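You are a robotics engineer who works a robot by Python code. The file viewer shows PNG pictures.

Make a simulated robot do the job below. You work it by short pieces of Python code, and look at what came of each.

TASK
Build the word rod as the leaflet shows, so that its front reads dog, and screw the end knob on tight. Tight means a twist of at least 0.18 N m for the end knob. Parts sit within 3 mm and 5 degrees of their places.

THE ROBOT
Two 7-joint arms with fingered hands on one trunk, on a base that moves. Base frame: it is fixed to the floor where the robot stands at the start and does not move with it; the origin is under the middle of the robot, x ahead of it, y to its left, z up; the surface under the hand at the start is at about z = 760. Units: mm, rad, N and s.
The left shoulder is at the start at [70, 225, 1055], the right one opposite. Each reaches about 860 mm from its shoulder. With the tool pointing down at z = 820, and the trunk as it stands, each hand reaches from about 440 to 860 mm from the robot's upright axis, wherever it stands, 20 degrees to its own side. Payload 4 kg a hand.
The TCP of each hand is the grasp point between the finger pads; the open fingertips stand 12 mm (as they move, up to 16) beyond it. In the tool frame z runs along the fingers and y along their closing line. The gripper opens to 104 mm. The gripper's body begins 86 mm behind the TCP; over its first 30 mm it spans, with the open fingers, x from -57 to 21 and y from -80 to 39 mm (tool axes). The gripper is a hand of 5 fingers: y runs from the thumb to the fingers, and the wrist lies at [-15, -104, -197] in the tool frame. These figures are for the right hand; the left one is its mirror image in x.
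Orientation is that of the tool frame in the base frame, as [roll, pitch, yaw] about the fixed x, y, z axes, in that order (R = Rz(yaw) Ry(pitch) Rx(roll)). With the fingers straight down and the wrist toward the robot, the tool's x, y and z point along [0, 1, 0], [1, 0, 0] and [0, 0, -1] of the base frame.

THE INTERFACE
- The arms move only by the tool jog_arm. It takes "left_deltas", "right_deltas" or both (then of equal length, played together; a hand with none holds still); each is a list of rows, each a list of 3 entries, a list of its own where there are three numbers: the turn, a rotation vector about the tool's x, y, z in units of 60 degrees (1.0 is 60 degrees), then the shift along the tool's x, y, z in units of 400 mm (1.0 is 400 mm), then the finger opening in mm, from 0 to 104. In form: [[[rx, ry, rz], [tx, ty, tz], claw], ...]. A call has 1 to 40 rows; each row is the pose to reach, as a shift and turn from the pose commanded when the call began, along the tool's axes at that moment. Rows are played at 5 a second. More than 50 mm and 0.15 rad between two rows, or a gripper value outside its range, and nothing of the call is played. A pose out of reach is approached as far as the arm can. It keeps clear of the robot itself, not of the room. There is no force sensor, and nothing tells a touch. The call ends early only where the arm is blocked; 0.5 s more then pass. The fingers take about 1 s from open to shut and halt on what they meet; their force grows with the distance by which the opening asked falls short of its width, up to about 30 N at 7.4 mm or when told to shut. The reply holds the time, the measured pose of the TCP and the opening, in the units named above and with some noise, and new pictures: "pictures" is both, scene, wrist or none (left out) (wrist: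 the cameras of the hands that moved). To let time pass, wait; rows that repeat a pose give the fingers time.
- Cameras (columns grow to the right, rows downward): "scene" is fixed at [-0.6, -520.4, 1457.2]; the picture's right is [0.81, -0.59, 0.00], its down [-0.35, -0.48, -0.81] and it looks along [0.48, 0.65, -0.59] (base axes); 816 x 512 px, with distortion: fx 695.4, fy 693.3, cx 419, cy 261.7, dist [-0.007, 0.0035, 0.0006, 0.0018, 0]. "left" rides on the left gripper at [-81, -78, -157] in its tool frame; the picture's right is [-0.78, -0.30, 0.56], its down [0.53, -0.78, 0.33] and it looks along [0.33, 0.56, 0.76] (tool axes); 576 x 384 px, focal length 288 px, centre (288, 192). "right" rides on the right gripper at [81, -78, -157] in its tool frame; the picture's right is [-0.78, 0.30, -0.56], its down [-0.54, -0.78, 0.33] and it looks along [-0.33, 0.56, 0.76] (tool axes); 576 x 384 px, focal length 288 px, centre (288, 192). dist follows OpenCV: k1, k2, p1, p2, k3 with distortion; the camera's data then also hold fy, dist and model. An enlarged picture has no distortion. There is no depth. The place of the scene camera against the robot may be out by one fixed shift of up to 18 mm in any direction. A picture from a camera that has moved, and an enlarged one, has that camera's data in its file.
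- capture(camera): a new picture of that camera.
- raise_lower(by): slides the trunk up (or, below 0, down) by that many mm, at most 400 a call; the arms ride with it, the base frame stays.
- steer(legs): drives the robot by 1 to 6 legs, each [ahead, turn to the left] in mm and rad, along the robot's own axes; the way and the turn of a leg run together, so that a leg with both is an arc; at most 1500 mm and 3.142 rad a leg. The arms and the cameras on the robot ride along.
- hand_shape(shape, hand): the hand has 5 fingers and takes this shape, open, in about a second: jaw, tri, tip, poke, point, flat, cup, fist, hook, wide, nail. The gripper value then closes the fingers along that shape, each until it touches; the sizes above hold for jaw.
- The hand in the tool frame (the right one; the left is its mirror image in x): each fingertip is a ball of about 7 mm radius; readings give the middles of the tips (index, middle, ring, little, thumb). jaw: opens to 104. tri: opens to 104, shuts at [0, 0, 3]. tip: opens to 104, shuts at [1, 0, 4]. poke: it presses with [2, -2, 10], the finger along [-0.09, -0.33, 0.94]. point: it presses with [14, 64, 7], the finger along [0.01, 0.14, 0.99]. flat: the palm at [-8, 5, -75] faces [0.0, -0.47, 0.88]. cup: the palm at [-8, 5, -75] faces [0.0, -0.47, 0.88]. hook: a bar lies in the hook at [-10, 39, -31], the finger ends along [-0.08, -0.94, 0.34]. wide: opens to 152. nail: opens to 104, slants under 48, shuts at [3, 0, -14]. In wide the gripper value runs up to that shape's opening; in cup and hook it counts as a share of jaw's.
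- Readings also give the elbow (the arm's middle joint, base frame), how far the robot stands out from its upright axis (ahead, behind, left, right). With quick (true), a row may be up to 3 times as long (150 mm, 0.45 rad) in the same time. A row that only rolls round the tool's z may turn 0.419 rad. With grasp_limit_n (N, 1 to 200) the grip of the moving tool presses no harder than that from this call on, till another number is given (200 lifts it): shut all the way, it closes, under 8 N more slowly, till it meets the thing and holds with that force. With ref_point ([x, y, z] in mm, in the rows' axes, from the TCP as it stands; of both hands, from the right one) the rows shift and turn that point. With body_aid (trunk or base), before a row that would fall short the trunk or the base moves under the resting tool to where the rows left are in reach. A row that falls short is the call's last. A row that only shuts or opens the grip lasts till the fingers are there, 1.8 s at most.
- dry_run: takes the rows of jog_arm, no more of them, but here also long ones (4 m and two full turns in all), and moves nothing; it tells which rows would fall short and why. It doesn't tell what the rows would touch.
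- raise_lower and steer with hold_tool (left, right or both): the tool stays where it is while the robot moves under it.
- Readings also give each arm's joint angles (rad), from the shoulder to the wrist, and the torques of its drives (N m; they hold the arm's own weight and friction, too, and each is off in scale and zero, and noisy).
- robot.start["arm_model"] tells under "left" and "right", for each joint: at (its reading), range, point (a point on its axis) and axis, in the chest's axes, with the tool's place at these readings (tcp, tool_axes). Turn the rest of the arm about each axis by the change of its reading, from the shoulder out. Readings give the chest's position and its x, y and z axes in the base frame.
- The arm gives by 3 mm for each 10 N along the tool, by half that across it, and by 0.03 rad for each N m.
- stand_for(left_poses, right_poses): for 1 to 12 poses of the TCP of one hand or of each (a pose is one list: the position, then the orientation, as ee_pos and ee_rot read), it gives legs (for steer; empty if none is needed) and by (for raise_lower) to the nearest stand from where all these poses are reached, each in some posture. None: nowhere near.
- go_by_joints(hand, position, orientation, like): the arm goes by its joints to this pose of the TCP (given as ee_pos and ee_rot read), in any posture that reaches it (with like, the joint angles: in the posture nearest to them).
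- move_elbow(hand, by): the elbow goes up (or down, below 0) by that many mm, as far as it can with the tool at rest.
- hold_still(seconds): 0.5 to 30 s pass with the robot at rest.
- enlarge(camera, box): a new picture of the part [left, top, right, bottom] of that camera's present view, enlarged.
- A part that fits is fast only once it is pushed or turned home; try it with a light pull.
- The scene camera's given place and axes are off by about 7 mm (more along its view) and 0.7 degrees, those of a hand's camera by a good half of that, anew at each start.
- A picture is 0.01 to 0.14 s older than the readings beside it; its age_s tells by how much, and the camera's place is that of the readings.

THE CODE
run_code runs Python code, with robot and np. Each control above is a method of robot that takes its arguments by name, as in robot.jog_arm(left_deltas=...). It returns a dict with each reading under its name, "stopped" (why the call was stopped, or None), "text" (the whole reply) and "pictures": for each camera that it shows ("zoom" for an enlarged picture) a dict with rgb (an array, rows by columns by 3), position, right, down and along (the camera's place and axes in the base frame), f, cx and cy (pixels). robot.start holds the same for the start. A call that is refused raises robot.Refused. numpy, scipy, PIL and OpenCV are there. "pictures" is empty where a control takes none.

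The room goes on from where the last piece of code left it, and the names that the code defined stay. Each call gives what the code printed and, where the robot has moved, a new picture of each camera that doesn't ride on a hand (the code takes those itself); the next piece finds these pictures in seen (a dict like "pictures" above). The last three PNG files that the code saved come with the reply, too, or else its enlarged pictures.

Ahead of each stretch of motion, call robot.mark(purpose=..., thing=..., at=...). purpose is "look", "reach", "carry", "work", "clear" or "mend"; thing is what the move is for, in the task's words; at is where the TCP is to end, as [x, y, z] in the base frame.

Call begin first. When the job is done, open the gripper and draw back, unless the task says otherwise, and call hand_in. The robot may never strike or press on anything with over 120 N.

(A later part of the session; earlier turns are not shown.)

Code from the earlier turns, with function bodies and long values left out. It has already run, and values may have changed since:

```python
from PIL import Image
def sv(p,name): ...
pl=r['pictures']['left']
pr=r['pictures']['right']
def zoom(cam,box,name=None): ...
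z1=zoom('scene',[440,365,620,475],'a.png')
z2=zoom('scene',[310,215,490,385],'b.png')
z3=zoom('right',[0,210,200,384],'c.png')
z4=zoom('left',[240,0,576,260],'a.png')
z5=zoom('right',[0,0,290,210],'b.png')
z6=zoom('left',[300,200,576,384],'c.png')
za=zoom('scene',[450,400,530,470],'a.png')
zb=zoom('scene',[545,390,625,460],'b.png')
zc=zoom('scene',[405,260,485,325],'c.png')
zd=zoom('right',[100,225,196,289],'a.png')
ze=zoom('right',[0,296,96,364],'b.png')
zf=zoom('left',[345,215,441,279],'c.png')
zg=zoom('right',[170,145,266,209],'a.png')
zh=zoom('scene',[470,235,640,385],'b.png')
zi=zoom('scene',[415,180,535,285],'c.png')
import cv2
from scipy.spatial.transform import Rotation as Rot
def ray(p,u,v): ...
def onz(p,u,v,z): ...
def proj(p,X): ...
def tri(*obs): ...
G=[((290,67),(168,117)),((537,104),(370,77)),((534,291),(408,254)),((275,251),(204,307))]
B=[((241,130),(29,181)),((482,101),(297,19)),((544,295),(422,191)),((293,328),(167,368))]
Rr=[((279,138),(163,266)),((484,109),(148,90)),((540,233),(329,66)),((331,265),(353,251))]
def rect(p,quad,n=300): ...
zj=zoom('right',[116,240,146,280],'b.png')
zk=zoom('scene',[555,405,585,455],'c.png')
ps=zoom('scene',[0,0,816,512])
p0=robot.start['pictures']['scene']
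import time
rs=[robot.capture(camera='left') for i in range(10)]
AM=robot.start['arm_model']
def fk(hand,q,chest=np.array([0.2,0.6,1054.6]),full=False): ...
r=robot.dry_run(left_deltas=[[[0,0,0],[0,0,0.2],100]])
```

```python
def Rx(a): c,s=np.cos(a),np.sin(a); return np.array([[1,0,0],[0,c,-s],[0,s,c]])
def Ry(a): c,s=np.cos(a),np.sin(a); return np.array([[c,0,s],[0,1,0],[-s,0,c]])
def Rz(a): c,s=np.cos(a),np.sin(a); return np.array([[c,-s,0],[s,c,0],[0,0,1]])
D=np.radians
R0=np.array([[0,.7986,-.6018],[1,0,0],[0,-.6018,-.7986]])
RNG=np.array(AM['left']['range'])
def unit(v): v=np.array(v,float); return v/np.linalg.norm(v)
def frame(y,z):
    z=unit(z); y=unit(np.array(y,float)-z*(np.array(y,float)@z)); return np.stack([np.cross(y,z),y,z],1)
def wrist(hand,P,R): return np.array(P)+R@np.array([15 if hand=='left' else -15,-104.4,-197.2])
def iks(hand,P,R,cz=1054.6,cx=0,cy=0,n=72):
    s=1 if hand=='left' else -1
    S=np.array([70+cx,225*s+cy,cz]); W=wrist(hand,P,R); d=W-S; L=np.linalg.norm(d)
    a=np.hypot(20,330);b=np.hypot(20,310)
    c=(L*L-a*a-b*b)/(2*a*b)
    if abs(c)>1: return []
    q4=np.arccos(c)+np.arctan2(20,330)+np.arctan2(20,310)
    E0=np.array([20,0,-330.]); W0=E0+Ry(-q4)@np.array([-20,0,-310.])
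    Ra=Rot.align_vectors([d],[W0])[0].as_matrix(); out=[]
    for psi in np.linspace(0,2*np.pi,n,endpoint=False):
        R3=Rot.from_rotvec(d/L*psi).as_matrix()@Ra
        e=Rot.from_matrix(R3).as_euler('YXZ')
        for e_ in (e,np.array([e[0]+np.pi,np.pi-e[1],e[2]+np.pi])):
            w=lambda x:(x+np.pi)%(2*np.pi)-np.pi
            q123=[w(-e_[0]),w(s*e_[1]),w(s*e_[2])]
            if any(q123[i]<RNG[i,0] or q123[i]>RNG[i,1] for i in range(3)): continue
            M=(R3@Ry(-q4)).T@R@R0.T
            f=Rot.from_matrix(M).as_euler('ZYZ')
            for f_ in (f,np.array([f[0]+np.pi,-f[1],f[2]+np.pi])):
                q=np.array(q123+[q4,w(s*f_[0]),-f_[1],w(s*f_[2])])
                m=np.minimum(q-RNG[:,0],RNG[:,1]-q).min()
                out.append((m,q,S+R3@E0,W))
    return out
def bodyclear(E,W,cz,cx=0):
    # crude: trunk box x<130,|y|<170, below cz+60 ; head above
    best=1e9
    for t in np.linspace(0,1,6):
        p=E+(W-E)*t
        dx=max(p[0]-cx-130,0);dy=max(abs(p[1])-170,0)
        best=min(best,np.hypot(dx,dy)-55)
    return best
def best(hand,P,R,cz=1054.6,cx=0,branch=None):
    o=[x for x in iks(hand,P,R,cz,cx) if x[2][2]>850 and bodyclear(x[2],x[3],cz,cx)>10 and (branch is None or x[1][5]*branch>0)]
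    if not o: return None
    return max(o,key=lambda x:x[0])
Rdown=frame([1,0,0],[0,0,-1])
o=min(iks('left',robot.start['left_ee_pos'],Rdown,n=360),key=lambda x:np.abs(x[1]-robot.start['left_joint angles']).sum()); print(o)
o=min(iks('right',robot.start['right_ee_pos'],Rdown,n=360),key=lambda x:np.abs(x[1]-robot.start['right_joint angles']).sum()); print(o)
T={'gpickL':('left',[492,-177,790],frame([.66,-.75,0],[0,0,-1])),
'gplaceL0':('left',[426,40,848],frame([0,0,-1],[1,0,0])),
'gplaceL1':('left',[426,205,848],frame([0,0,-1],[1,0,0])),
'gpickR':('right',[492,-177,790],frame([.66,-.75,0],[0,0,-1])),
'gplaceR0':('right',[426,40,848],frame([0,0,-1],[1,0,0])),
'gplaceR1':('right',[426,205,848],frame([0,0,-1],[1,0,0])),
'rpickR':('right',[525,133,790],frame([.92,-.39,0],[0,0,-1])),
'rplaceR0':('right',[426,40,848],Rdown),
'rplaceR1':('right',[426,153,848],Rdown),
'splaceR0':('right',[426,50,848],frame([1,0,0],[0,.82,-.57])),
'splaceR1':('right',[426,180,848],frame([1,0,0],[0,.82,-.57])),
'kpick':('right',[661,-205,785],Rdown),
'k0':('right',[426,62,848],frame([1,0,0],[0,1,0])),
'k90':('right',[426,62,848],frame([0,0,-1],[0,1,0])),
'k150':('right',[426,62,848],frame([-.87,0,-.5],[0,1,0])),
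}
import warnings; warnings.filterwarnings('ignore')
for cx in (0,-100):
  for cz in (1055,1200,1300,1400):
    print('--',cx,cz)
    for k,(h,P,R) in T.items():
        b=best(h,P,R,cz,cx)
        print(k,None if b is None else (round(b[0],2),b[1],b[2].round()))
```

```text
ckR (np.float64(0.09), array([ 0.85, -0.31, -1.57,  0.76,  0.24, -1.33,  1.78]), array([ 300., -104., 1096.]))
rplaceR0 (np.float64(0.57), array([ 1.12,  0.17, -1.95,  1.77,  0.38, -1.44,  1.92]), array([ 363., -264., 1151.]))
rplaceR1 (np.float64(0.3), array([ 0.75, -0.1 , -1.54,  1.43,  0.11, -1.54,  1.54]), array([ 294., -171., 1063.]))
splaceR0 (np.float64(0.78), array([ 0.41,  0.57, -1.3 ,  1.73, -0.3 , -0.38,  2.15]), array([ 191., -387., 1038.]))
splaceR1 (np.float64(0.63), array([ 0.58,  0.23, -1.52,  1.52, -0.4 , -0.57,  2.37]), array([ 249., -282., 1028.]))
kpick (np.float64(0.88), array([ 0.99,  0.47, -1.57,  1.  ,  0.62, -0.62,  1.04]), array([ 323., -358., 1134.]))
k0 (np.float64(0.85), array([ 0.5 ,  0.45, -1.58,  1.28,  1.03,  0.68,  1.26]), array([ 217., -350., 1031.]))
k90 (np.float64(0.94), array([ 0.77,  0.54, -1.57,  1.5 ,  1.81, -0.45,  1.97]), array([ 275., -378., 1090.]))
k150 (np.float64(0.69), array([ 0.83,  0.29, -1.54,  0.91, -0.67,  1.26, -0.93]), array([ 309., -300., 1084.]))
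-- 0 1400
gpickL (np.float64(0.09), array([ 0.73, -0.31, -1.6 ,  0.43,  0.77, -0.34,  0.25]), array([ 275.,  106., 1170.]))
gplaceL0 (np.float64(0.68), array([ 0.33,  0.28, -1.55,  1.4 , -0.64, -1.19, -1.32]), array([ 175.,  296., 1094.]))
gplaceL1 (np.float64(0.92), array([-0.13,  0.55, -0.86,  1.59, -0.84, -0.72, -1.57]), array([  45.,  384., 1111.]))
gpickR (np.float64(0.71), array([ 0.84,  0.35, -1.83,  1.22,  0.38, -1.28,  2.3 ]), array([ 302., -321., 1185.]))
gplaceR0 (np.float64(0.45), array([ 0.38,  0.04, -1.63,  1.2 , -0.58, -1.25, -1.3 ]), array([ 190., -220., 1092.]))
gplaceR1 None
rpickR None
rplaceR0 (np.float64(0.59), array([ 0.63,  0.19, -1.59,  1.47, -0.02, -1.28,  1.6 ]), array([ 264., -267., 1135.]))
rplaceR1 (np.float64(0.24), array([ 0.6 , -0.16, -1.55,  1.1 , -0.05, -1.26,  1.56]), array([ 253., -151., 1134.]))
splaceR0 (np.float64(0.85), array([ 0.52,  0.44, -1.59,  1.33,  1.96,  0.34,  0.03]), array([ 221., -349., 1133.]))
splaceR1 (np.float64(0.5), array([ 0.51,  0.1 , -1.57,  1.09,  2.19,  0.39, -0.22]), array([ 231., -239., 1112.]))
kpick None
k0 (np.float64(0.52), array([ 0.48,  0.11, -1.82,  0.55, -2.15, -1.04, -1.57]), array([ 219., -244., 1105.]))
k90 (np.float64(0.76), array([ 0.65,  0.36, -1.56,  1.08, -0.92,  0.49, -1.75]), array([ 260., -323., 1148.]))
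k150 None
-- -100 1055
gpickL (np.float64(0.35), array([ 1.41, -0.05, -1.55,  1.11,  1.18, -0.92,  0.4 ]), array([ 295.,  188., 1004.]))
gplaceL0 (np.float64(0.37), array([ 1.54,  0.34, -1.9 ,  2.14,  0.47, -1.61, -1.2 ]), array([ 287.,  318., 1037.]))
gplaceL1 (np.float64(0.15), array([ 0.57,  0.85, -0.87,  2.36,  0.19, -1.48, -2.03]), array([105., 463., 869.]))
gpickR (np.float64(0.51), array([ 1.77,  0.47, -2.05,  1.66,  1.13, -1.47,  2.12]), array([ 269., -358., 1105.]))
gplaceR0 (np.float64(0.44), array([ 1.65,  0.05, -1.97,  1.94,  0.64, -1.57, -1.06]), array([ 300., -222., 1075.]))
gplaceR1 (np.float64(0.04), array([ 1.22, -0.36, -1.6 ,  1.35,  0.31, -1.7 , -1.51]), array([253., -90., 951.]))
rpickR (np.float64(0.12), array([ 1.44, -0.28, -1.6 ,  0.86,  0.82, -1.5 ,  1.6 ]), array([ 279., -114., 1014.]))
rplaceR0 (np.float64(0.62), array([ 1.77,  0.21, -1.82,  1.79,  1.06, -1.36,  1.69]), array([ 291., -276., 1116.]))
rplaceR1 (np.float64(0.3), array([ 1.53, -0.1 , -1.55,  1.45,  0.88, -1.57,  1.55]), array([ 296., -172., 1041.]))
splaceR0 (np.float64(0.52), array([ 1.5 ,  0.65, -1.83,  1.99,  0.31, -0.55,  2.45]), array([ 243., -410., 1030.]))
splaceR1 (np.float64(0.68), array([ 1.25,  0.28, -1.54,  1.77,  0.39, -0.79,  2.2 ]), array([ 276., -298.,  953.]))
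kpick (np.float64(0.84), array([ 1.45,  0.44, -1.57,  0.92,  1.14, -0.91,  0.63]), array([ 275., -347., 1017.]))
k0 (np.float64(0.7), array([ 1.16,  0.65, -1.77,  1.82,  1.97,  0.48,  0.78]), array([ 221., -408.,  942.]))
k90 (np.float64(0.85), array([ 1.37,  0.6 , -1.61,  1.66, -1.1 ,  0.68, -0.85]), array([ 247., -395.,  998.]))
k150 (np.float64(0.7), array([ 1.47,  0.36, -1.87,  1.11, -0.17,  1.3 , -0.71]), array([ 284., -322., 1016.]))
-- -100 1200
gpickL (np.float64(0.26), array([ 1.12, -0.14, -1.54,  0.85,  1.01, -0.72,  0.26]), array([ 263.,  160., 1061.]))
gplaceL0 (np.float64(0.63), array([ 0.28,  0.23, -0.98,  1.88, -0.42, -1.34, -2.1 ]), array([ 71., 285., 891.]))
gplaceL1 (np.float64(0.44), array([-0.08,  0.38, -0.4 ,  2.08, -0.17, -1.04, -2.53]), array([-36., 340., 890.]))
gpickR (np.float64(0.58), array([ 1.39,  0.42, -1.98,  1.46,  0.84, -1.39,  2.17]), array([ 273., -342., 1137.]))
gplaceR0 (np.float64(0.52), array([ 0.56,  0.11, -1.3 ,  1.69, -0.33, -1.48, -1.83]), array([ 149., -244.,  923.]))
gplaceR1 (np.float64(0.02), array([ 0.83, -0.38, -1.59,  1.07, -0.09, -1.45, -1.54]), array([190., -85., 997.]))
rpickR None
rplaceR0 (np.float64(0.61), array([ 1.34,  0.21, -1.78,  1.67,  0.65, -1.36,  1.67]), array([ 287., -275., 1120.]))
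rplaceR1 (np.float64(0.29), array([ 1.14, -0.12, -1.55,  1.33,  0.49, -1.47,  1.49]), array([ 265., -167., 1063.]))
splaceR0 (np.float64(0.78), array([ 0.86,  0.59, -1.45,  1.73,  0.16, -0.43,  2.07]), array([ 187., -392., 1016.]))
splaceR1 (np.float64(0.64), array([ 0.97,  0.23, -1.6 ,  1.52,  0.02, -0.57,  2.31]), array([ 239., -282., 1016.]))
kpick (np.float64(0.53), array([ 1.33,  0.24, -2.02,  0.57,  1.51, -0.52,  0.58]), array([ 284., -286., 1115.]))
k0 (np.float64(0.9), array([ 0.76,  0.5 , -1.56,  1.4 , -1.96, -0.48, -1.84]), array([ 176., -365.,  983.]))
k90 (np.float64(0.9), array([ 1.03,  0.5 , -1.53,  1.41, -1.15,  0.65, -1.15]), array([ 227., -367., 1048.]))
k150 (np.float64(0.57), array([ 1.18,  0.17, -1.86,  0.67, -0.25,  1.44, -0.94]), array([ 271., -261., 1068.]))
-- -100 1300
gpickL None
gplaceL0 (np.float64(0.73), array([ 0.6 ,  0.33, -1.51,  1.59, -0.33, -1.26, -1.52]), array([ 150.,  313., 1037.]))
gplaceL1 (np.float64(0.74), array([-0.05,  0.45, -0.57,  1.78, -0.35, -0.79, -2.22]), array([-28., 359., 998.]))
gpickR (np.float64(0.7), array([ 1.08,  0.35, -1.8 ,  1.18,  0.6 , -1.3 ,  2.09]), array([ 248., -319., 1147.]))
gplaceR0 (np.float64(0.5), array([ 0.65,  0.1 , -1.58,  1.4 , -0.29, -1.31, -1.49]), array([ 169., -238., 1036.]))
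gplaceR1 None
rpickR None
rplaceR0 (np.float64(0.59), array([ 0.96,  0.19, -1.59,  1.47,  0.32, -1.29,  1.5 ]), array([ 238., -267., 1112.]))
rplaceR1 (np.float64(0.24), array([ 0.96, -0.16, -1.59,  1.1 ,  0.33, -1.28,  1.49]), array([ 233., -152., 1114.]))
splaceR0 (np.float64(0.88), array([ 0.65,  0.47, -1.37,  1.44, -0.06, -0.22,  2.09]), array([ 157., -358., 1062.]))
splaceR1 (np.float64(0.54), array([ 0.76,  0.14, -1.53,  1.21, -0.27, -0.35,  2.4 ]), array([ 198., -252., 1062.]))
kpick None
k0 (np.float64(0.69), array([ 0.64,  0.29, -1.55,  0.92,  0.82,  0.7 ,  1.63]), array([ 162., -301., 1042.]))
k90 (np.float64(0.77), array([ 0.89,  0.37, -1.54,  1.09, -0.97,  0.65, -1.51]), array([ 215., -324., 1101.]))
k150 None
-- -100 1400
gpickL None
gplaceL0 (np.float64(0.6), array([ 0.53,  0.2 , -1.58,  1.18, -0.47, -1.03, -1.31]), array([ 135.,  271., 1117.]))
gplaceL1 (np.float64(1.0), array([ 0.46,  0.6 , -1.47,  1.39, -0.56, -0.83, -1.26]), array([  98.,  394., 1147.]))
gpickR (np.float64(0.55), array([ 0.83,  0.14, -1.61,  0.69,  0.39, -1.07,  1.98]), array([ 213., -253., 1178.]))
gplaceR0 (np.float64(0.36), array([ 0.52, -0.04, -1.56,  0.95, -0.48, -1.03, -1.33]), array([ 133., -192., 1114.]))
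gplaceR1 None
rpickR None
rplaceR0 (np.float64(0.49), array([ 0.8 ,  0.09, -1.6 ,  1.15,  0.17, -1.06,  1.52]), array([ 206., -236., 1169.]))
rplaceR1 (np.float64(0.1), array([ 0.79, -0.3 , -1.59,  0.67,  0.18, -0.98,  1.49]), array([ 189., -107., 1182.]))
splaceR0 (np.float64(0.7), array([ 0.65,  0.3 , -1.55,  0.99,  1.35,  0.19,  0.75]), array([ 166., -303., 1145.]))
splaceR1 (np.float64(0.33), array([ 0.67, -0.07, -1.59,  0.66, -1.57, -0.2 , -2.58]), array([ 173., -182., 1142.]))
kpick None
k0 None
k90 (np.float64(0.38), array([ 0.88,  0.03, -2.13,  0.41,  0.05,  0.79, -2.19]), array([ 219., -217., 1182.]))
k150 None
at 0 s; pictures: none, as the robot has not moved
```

```python
T['rpickL']=('left',[525,133,790],frame([.92,-.39,0],[0,0,-1]))
T['rplaceL0']=('left',[426,40,848],Rdown)
T['rplaceL1']=('left',[426,153,848],Rdown)
by=np.array([.89,-.46,0])
for h in ('left','right'):
    T['bpick-27'+h]=(h,[383,-126,790],frame(by,[0,0,-1]))
    T['bpick153'+h]=(h,[383,-126,790],frame(-by,[0,0,-1]))
    T['bplace180'+h]=(h,[426,70,848],frame([-1,0,0],[0,0,-1]))
def table(T,czs=(1055,1150,1200,1250,1300,1350),cx=0):
    print(' '*16,czs)
    for k,(h,P,R) in T.items():
        row=[]
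        for cz in czs:
            b=best(h,P,R,cz,cx); row.append('  -- ' if b is None else '%5.2f'%b[0])
        print('%-16s'%k,' '.join(row))
table(T)
```

```text
(1055, 1150, 1200, 1250, 1300, 1350)
gpickL            0.44  0.43  0.41  0.38  0.33  0.25
gplaceL0          0.13  0.28  0.42  0.54  0.64  0.73
gplaceL1         -0.15  0.07  0.21  0.36  0.53  0.71
gpickR            0.42  0.45  0.46  0.51  0.55  0.63
gplaceR0          0.25  0.24  0.34  0.45  0.54  0.51
gplaceR1           --   0.03  0.04  0.04  0.00   -- 
rpickR            0.23  0.21  0.19  0.15  0.09   -- 
rplaceR0          0.42  0.47  0.54  0.54  0.57  0.61
rplaceR1          0.28  0.28  0.30  0.30  0.30  0.28
splaceR0          0.19  0.36  0.48  0.62  0.78  0.87
splaceR1          0.44  0.59  0.69  0.67  0.63  0.58
kpick             0.96  1.06  1.02  0.96  0.88  0.72
k0                0.39  0.65  0.82  0.94  0.85  0.73
k90               0.46  0.61  0.72  0.85  0.94  0.87
k150              0.89  0.92  0.86  0.79  0.69  0.53
rpickL            0.49  0.60  0.69  0.81  0.95  1.00
rplaceL0          0.23  0.29  0.37  0.46  0.58  0.70
rplaceL1          0.07  0.14  0.22  0.32  0.45  0.59
bpick-27left      0.48  0.51  0.52  0.52  0.51  0.48
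bpick153left      0.10  0.06  0.02   --    --    -- 
bplace180left     0.46  0.51  0.54  0.57  0.56  0.57
bpick-27right     0.08  0.22  0.32  0.39  0.51  0.63
bpick153right     0.65  0.70  0.72  0.75  0.78  0.81
bplace180right    0.35  0.35  0.33  0.29  0.23  0.10
at 0 s; pictures: none, as the robot has not moved
```

```python
LOG=[]; ST={}; CMD={}
def eul(e): return Rz(e[2])@Ry(e[1])@Rx(e[0])
def upd(r):
    LOG.append({k:v for k,v in r.items() if k!='pictures'})
    for k,v in r.items():
        if k not in('pictures',): ST[k]=v
    if r.get('stopped'): print('STOPPED:',r['stopped'])
    return r
def meas(h): return np.array(ST[h+'_ee_pos'],float),eul(ST[h+'_ee_rot'])
def show(hs=('left','right')):
    for h in hs:
        P,R=meas(h); s=''
        if h in CMD: s=' err %s %s deg'%(P-CMD[h][0],np.degrees(Rot.from_matrix(R@CMD[h][1].T).as_rotvec()))
        print(h,P,'w',ST[h+'_gripper_width'],s,'\n  q',np.array(ST[h+'_joint angles']),'elb',ST[h+'_elbow'],'\n  tq',ST[h+'_joint torques'])
    print('t',ST['time_s'],'chest',ST['chest position'])
upd(robot.start)
robot.mark(purpose='reach',thing='green cube (d)',at=[492,-177,790])
r=upd(robot.raise_lower(by=235,hold_tool='both')); print(r['text'])
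r=upd(robot.hand_shape(shape='tri',hand='left'))
r=upd(robot.hand_shape(shape='tri',hand='right')); print(r['text'])
pl2=robot.capture(camera='left')['pictures']['left']; sv(pl2,'a.png')
pr2=robot.capture(camera='right')['pictures']['right']; sv(pr2,'b.png')
for h,p in(('left',pl2),('right',pr2)):
    P,R=meas(h); print(R.T@(p['position']-P))
```

```text
time_s: 4.0
left_ee_pos: [481.8, 149.9, 1037.1]
left_ee_rot: [-3.14, -0.001, 1.571]
left_gripper_width: 103.7
left_shape: jaw
left_fingertips: [[-6.4, 58.2, 2.3], [11.0, 59.1, 3.5], [28.3, 60.2, 0.4], [43.6, 57.4, -18.7], [0.1, -59.7, 2.4]]
left_joint angles: [0.998, 0.81, -1.129, 2.227, 0.648, -1.595, 1.211]
left_joint torques: [14.75, 1.81, 8.75, 3.62, -0.39, 0.26, 0.14]
left_elbow: [277.2, 451.7, 1167.6]
right_ee_pos: [480.2, -229.0, 1069.0]
right_ee_rot: [-3.14, -0.001, 1.57]
right_gripper_width: 103.7
right_shape: jaw
right_fingertips: [[6.1, 58.9, 3.6], [-11.1, 58.5, 4.5], [-28.6, 59.5, -0.4], [-43.1, 57.6, -19.4], [-0.6, -58.5, 2.7]]
right_joint angles: [1.058, 1.087, -1.072, 2.269, 0.841, -1.449, 1.096]
right_joint torques: [16.73, 6.24, 6.1, 2.58, -0.48, 0.33, 0.04]
right_elbow: [219.1, -511.1, 1217.5]
trunk travel left (down, up): [-785.0, 155.0]
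robot x, y, heading: [-1.6, -1.4, -0.002]
stands out: [558.0, 270.0, 526.0, 581.0]
chest position: [0.2, -0.2, 1289.7]
chest axes: [[1.0, 0.0, 0.0], [0.0, 1.0, 0.0001], [0.0, -0.0001, 1.0]]
time_s: 5.8
left_ee_pos: [482.9, 150.4, 1037.7]
left_ee_rot: [-3.142, -0.001, 1.571]
left_gripper_width: 102.0
left_shape: tri
left_fingertips: [[-8.1, 58.9, 3.4], [9.1, 59.0, 4.2], [25.0, -7.1, -54.6], [35.5, -8.8, -62.3], [0.3, -60.2, 1.4]]
left_joint angles: [1.0, 0.81, -1.129, 2.227, 0.649, -1.597, 1.211]
left_joint torques: [14.08, 2.02, 8.61, 3.61, -0.43, 0.34, 0.15]
left_elbow: [277.4, 453.3, 1165.6]
right_ee_pos: [479.8, -229.1, 1070.4]
right_ee_rot: [-3.141, -0.001, 1.57]
right_gripper_width: 102.3
right_shape: tri
right_fingertips: [[7.6, 57.8, 3.0], [-9.2, 58.7, 3.8], [-25.4, -7.2, -52.9], [-36.2, -9.5, -56.3], [-0.6, -58.5, 2.7]]
right_joint angles: [1.059, 1.086, -1.07, 2.271, 0.843, -1.45, 1.096]
right_joint torques: [16.4, 5.78, 5.83, 2.34, -0.54, 0.33, 0.0]
right_elbow: [219.1, -511.1, 1217.5]
trunk travel left (down, up): [-785.0, 155.0]
robot x, y, heading: [-1.6, -1.4, -0.002]
stands out: [559.0, 270.0, 526.0, 581.0]
chest position: [0.4, -0.1, 1289.6]
chest axes: [[1.0, 0.0, -0.0001], [0.0, 1.0, 0.0], [0.0001, 0.0, 1.0]]
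[ -81.23  -79.05 -157.71]
[  82.09  -78.36 -156.17]
at 6 s; pictures: scene, a.png, b.png
```

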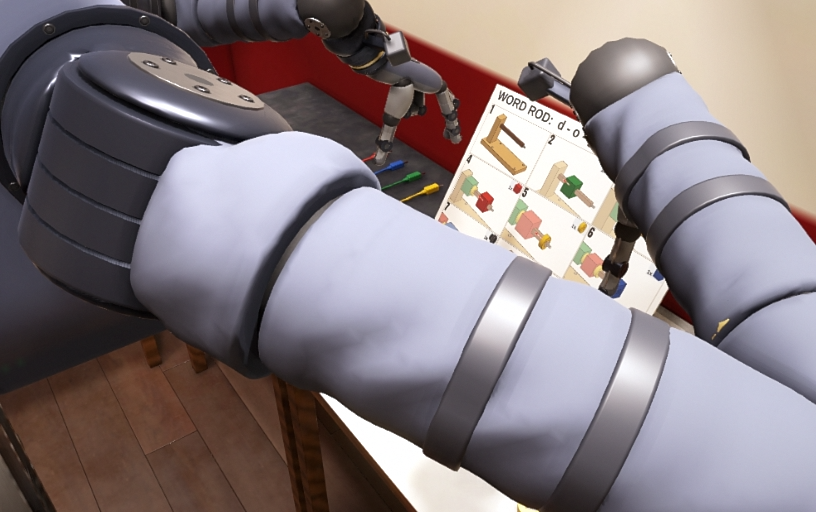

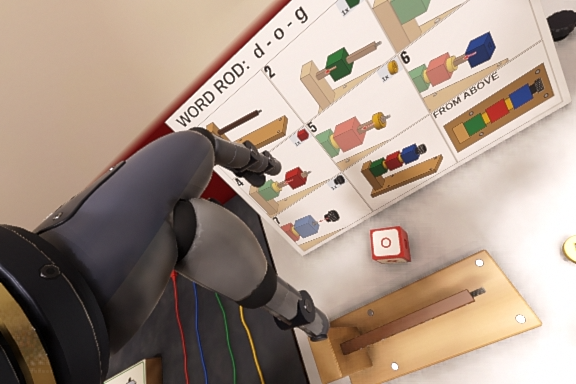

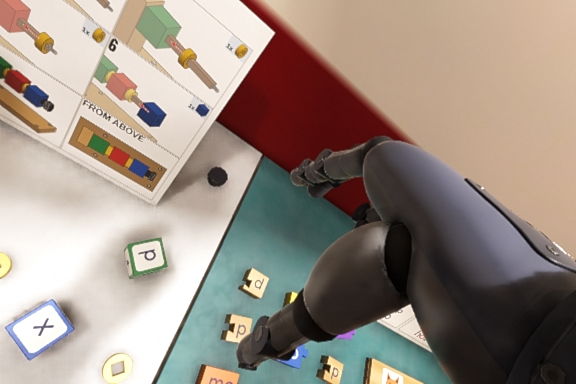

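```python
from scipy.spatial.transform import Slerp
print(pl['position'],pl2['position'],pr['position'],pr2['position'])
for h,p in(('left',pl2),('right',pr2)):
    CMD[h]=meas(h)
CMD['left']=(np.array([482.3,150.1,1037.0]),Rdown.copy()); CMD['right']=(np.array([480.3,-228.7,1069.6]),Rdown.copy())
GRIP={'left':104.,'right':104.}
def plan(h,wps,v=40,w=0.125,smooth=3,start=None,delay=0):
    P0,R0_=start if start is not None else CMD[h]
    Ps=[np.array(P0,float)];Rs=[R0_];Gs=[GRIP[h]];ts=[0.]
    for wp in wps:
        P,R,g=wp[:3]; vv=wp[3] if len(wp)>3 else v
        P=Ps[-1] if P is None else np.array(P,float); R=Rs[-1] if R is None else R; g=Gs[-1] if g is None else g
        ang=np.linalg.norm(Rot.from_matrix(Rs[-1].T@R).as_rotvec())
        ts.append(ts[-1]+max(np.linalg.norm(P-Ps[-1])/vv,ang/w,0.5)); Ps.append(P);Rs.append(R);Gs.append(g)
    ts=np.array(ts); N=int(np.ceil(ts[-1]+smooth)); ts*= (N-smooth)/ts[-1]
    sl=Slerp(ts,Rot.from_matrix(np.array(Rs))); Ps=np.array(Ps); out=[]
    for k in range(1,N+1):
        tt=np.clip(np.linspace(k-smooth,k,13),0,ts[-1])
        P=np.stack([np.interp(tt,ts,Ps[:,i]) for i in range(3)],1).mean(0)
        out.append((P,sl(tt).mean().as_matrix(),float(np.interp(tt,ts,Gs).mean())))
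    return [(np.array(P0,float),R0_,GRIP[h])]*delay+out
def rows(h,pth):
    P0,R0_=CMD[h]
    return [[(Rot.from_matrix(R0_.T@R).as_rotvec()/D(60)).tolist(),(R0_.T@(P-P0)/400).tolist(),float(np.clip(g,0,104))] for P,R,g in pth]
def pad(pp):
    n=max(len(p) for p in pp.values()); return {h:p+[p[-1]]*(n-len(p)) for h,p in pp.items()}
def dry(**pp):
    pp=pad(pp); r=robot.dry_run(**{h+'_deltas':rows(h,p) for h,p in pp.items()}); print(len(list(pp.values())[0]),'rows:',r['text']); return r
def go(limit=None,quiet=False,**pp):
    pp=pad(pp); kw={h+'_deltas':rows(h,p) for h,p in pp.items()}
    if limit is not None: kw['grasp_limit_n']=limit
    r=upd(robot.jog_arm(**kw))
    for h,p in pp.items(): CMD[h]=(p[-1][0].copy(),p[-1][1].copy()); GRIP[h]=p[-1][2]
    extra=[l for l in r['text'].split('\n') if not any(l.startswith(x) for x in('time_s','left_','right_','trunk','robot x','stands','chest'))]
    if extra: print(extra)
    if not quiet: show(list(pp))
    return r
def yawR(deg): return Rz(D(deg))@Rdown
c=np.array([onz(z3,u,v,778) for u,v in[(246,341),(273,333),(274,358),(247,367)]]); print(c,c.mean(0),[np.degrees(np.arctan2(*(c[(i+1)%4]-c[i])[1::-1])) for i in range(4)])
c=np.array([onz(z1,u,v,786) for u,v in[(97,116),(142,110),(151,142),(106,149)]]); print(c,c.mean(0),[np.degrees(np.arctan2(*(c[(i+1)%4]-c[i])[1::-1])) for i in range(4)])
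Rg=yawR(-48.5)
pL=plan('left',[([490,-60,985],yawR(-32),85),([492,-177,900],Rg,72)],delay=2)
pR=plan('right',[([385,-385,1010],yawR(15),70)])
dry(left=pL,right=pR)
```

```text
[ 403.6   68.7 1195.1] [ 403.8   69.  1195.3] [ 401.7 -146.7 1226.8] [ 401.6 -147.1 1226.7]
[[ 370.08 -208.27  778.  ]
 [ 377.25 -218.88  778.  ]
 [ 366.96 -225.93  778.  ]
 [ 359.68 -215.54  778.  ]] [ 368.49 -217.15  778.  ] [np.float64(-55.94431159595254), np.float64(-145.54135586092877), np.float64(125.01948894936379), np.float64(34.93352914903215)]
[[419.21 -37.81 786.  ]
 [431.21 -43.63 786.  ]
 [425.36 -54.76 786.  ]
 [413.27 -49.27 786.  ]] [422.26 -46.37 786.  ] [np.float64(-25.897332955998085), np.float64(-117.73526320973059), np.float64(155.60095030071466), np.float64(62.58315137246199)]
15 rows: every row is in reach
left fingertips at the last pose, as now bent (base frame): [[524.0, -226.0, 896.0], [538.0, -215.0, 895.0], [506.0, -155.0, 954.0], [513.0, -146.0, 961.0], [452.0, -132.0, 897.0]]
right fingertips at the last pose, as now bent (base frame): [[439.0, -362.0, 1008.0], [444.0, -378.0, 1007.0], [384.0, -411.0, 1064.0], [385.0, -422.0, 1067.0], [328.0, -400.0, 1009.0]]
at 6 s; pictures: scene
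```

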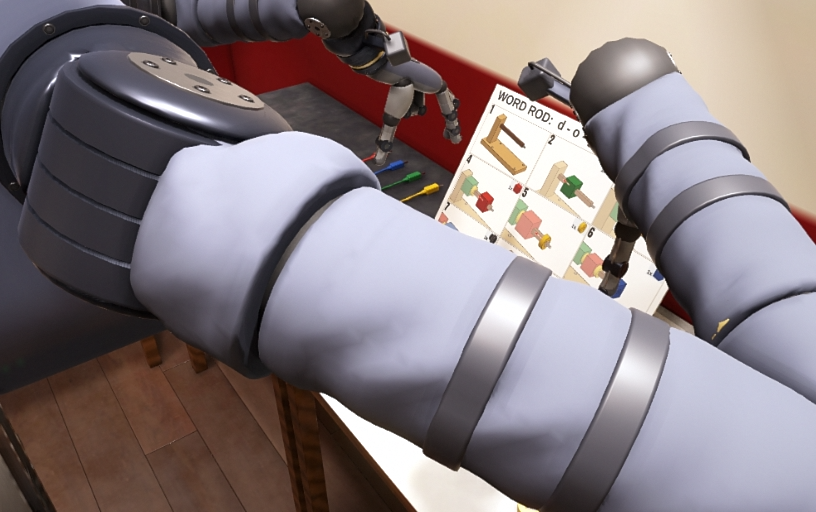

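```python
robot.mark(purpose='reach',thing='green cube (d)',at=[492,-177,790])
pR=plan('right',[([375,-380,975],yawR(30),70)])
r=go(left=pL,right=pR)
def cap(cam,name=None):
    p=robot.capture(camera=cam)['pictures'][cam]
    if name: sv(p,name)
    return p
L3=cap('left','a.png'); R3=cap('right','b.png')
```

```text
["left joints allow a turn about the tool's z of: [1.396, -1.047]", "right joints allow a turn about the tool's z of: [0.0, 0.0]"]
left [ 490.5 -176.2  897.5] w 70.0  err [-1.5  0.8 -2.5] [0.23 0.05 0.04] deg 
  q [ 0.99  0.01 -1.45  1.39  0.63 -1.01  0.6 ] elb [347.0, 207.9, 1107.3] 
  tq [16.73, -5.17, 8.57, 4.82, -0.25, 0.82, 0.14]
right [ 375.8 -380.8  975.9] w 70.5  err [ 0.8 -0.8  0.9] [ 0.14 -0.02 -0.25] deg 
  q [ 0.69  1.77 -1.22  2.17  1.45 -0.41 -0.08] elb [47.5, -551.8, 1330.5] 
  tq [6.16, 13.99, 5.37, 1.59, 0.02, 0.77, 0.01]
t 9.3 chest [0.2, 0.2, 1289.9]
at 9 s; pictures: scene, a.png, b.png
```

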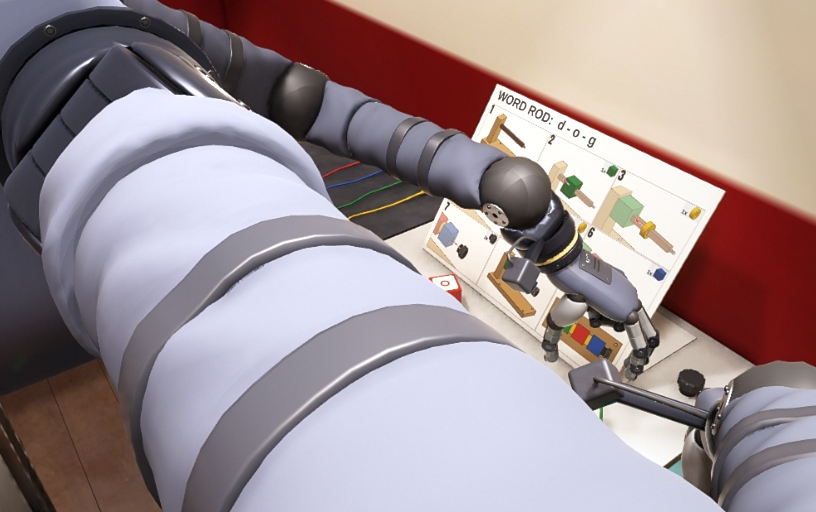

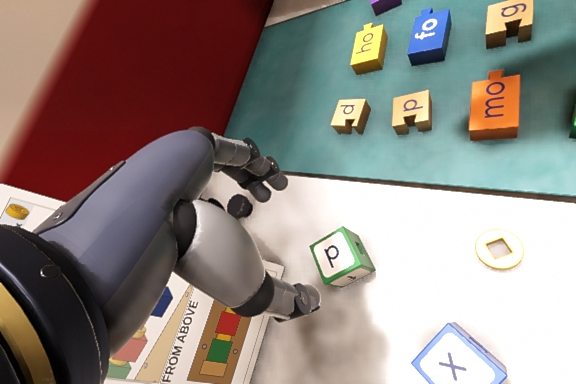

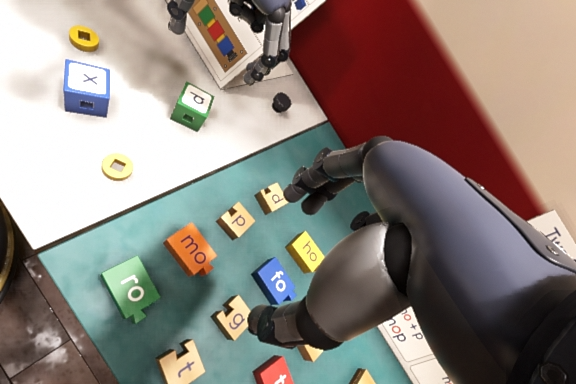

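```python
SIZE={'scene':(816,512),'left':(576,384),'right':(576,384)}
def zat(cam,p,X,rad,name=None,maxz=6):
    X=np.array(X,float); u,v=proj(p,X)[0]; dz=(X-p['position'])@p['along']; W,H=SIZE[cam]
    if dz<30 or not(0<u<W and 0<v<H): return None
    off=np.hypot(u-p['cx'],v-p['cy'])/p['f']
    hh=max(rad*p['f']/dz*np.sqrt(1+off**2),H/2/maxz); hh=min(hh,H/2); hw=hh*W/H
    u=np.clip(u,hw,W-hw); v=np.clip(v,hh,H-hh)
    z=zoom(cam,[int(round(u-hw)),int(round(v-hh)),int(round(u+hw)),int(round(v+hh))],name); z['cam']=cam; z['t']=ST['time_s']; return z
LM={'green':([492,-177,795],36),'blue':([383,-126,795],36),'red':([525,133,790],36),'spA':([369,-217,775],22),'spB':([423,-45,775],22),'knob':([661,-205,785],25),
    'tip':([426,75,850],25),'root':([426,220,850],30),'s0':([393.5,201.7,778],10),'s1':([459.5,201.6,778],10),'s2':([460.3,52.9,778],10),'s3':([394.4,52.8,778],10)}
SN={}
def snap(cam,tag,names=None):
    p=cap(cam); p['cam']=cam; p['t']=ST['time_s']; d={'full':p}
    for k,(X,rad) in LM.items():
        if names is not None and k not in names: continue
        z=zat(cam,p,X,rad)
        if z is not None: d[k]=z
    SN[tag]=d; return d
def sheet(ims,name,cols=2,size=(576,384)):
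    ims=[cv2.resize(i['rgb'] if isinstance(i,dict) else i,size) for i in ims]
    while len(ims)%cols: ims.append(np.zeros_like(ims[0]))
    Image.fromarray(np.vstack([np.hstack(ims[i:i+cols]) for i in range(0,len(ims),cols)])).save(name)
a=snap('left','L3'); b=snap('right','R3'); c=snap('scene','S3',['knob','red'])
print(a.keys(),b.keys())
sheet([a[k] for k in a if k!='full'],'a.png'); sheet([b[k] for k in b if k!='full'],'b.png'); sv(c['knob'],'c.png')
```

```text
dict_keys(['full', 'green', 'spA', 'knob']) dict_keys(['full', 'green', 'blue', 'spA', 'spB', 'knob'])
at 9 s; pictures: a.png, b.png, c.png
```

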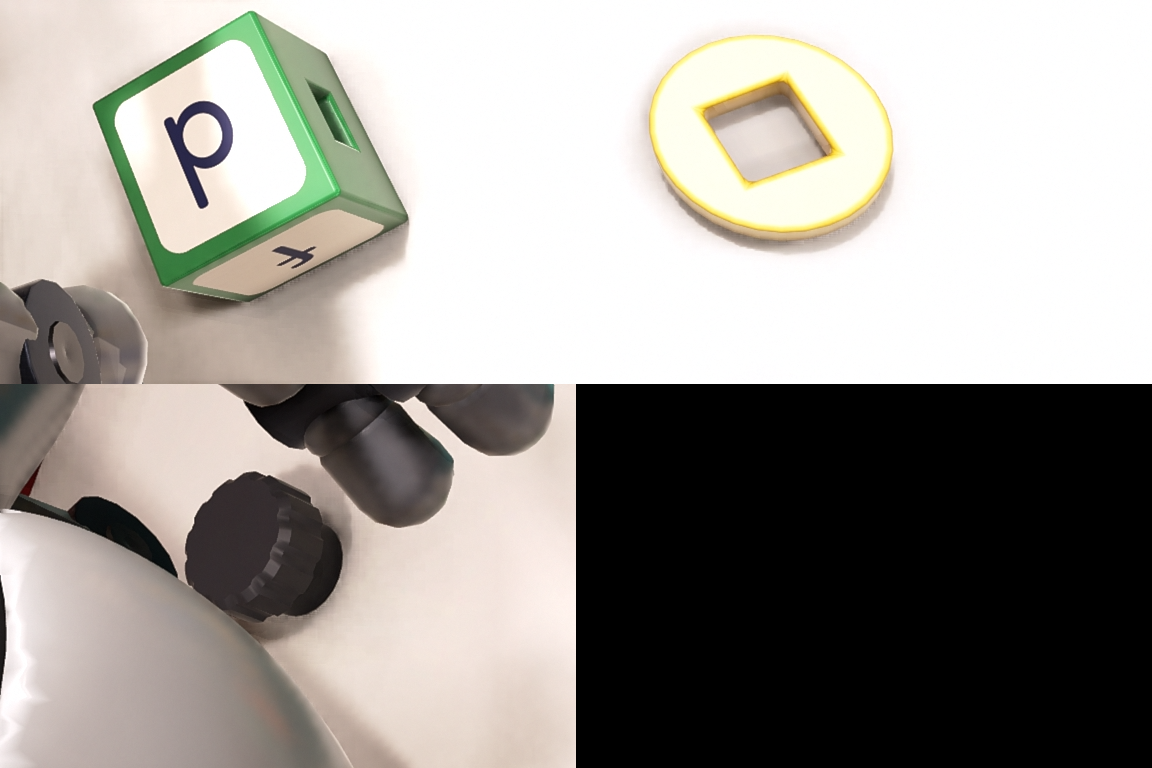

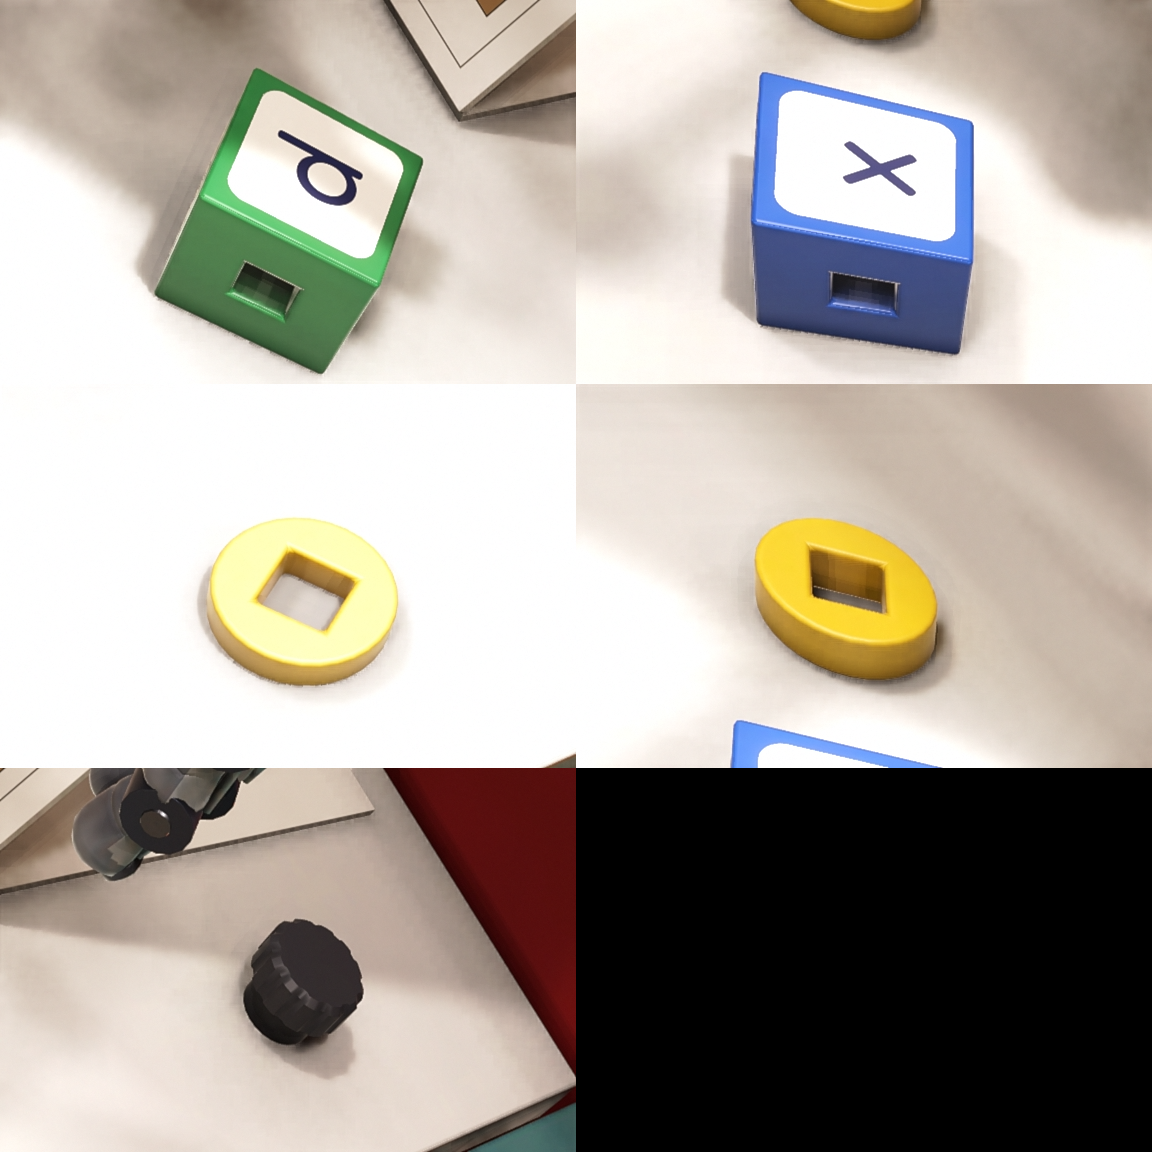

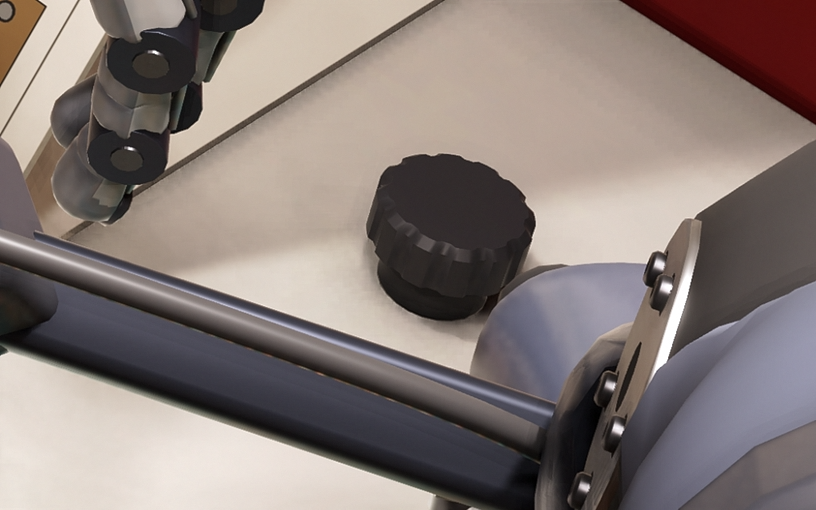

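```python
from scipy.ndimage import map_coordinates, gaussian_filter
def edgepts(img,A,B,srch=6,n=25,lo=0.2,hi=0.8,chan=None,pol=0,sig=0.8):
    A=np.array(A,float);B=np.array(B,float);d=(B-A)/np.linalg.norm(B-A);nn=np.array([-d[1],d[0]])
    im=img.astype(float)
    if chan is not None: im=(im@np.array(chan,float))[...,None]
    ss=np.arange(-srch,srch+.01,.25);out=[]
    for t in np.linspace(lo,hi,n):
        c=A+(B-A)*t; prof=0
        for k in(-1,0,1):
            pts=c[None]+ss[:,None]*nn[None]+k*d[None]
            prof=prof+np.stack([map_coordinates(im[...,j],[pts[:,1]-.5,pts[:,0]-.5],order=1,mode='nearest') for j in range(im.shape[2])],1)
        g=np.gradient(gaussian_filter(prof,(sig*4,0),mode='nearest'),axis=0)
        g=np.linalg.norm(g,axis=1) if pol==0 else g.sum(1)*pol
        i=int(np.argmax(g))
        if 0<i<len(ss)-1:
            o=0.5*(g[i-1]-g[i+1])/(g[i-1]-2*g[i]+g[i+1]-1e-9); out.append(c+nn*(ss[i]+o*.25))
    return np.array(out)
def fitline(P):
    keep=np.ones(len(P),bool)
    for it in range(4):
        c=P[keep].mean(0);n=np.linalg.svd(P[keep]-c)[2][1];e=(P-c)@n
        keep=np.abs(e)<max(2.5*np.median(np.abs(e))*1.48,0.3)
    return np.array([n[0],n[1],-n@c]),P[keep]
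def isect(l1,l2): x=np.cross(l1,l2); return x[:2]/x[2]
def label_corners(p,quad,fr=0.82):
    H=cv2.getPerspectiveTransform(np.float32([[-1,-1],[1,-1],[1,1],[-1,1]]),np.float32(quad))
    q=cv2.perspectiveTransform(np.float32([[[-fr,-fr],[fr,-fr],[fr,fr],[-fr,fr]]]),H)[0]
    ls=[]
    for i in range(4):
        A,B=q[i],q[(i+1)%4]; d=unit(B-A); nn=np.array([-d[1],d[0]]); w=(q.mean(0)-A)@nn
        ls.append(fitline(edgepts(p['rgb'],A,B,srch=max(3,abs(w)*0.11),chan=[1,1,1],pol=np.sign(w)))[0])
    return np.array([isect(ls[i-1],ls[i]) for i in range(4)])
for p in(za,zb,zc,z1,z2,zh,zi,zk,ps): p['cam']='scene';p['t']=0
for p in(zd,ze,z3,zg,z5,zj,pr): p['cam']='right';p['t']=0
for p in(zf,z4,z6,pl): p['cam']='left';p['t']=0
# corner order: local (-r,+u),( -r,-u) ... keep the order used before
OBS=[]  # (pic,obj,localfun,uv,sigma)
def addlabel(p,obj,quad,loc):
    c=label_corners(p,quad)
    for i in range(4): OBS.append((p,obj,('label',loc[i]),c[i],0.5))
    return c
# cube frame: x=reading direction, y=letter up on top face, z=top
locT=[(1,1,1),(1,-1,1),(-1,-1,1),(-1,1,1)]
vis=[]
def dbg(p,c):
    im=p['rgb'].copy(); cv2.polylines(im,[np.int32(np.round((c-.5)*8))],True,(255,0,255),1,cv2.LINE_AA,3); vis.append(im)
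for p,o,q in[(zb,'green',[g[0] for g in G]),(zd,'green',[g[1] for g in G]),(za,'blue',[g[0] for g in B]),(ze,'blue',[g[1] for g in B]),(zc,'red',[g[0] for g in Rr]),(zf,'red',[g[1] for g in Rr]),
    (SN['L3']['green'],'green',[(162,287),(92,105),(252,10),(339,195)]),(SN['R3']['green'],'green',[(256,67),(424,159),(381,285),(201,197)]),(SN['R3']['blue'],'blue',[(185,72),(398,120),(396,262),(175,222)])]:
    dbg(p,addlabel(p,o,q,locT))
sheet(vis,'a.png',3,(480,320))
```

```text
at 9 s; pictures: a.png
```

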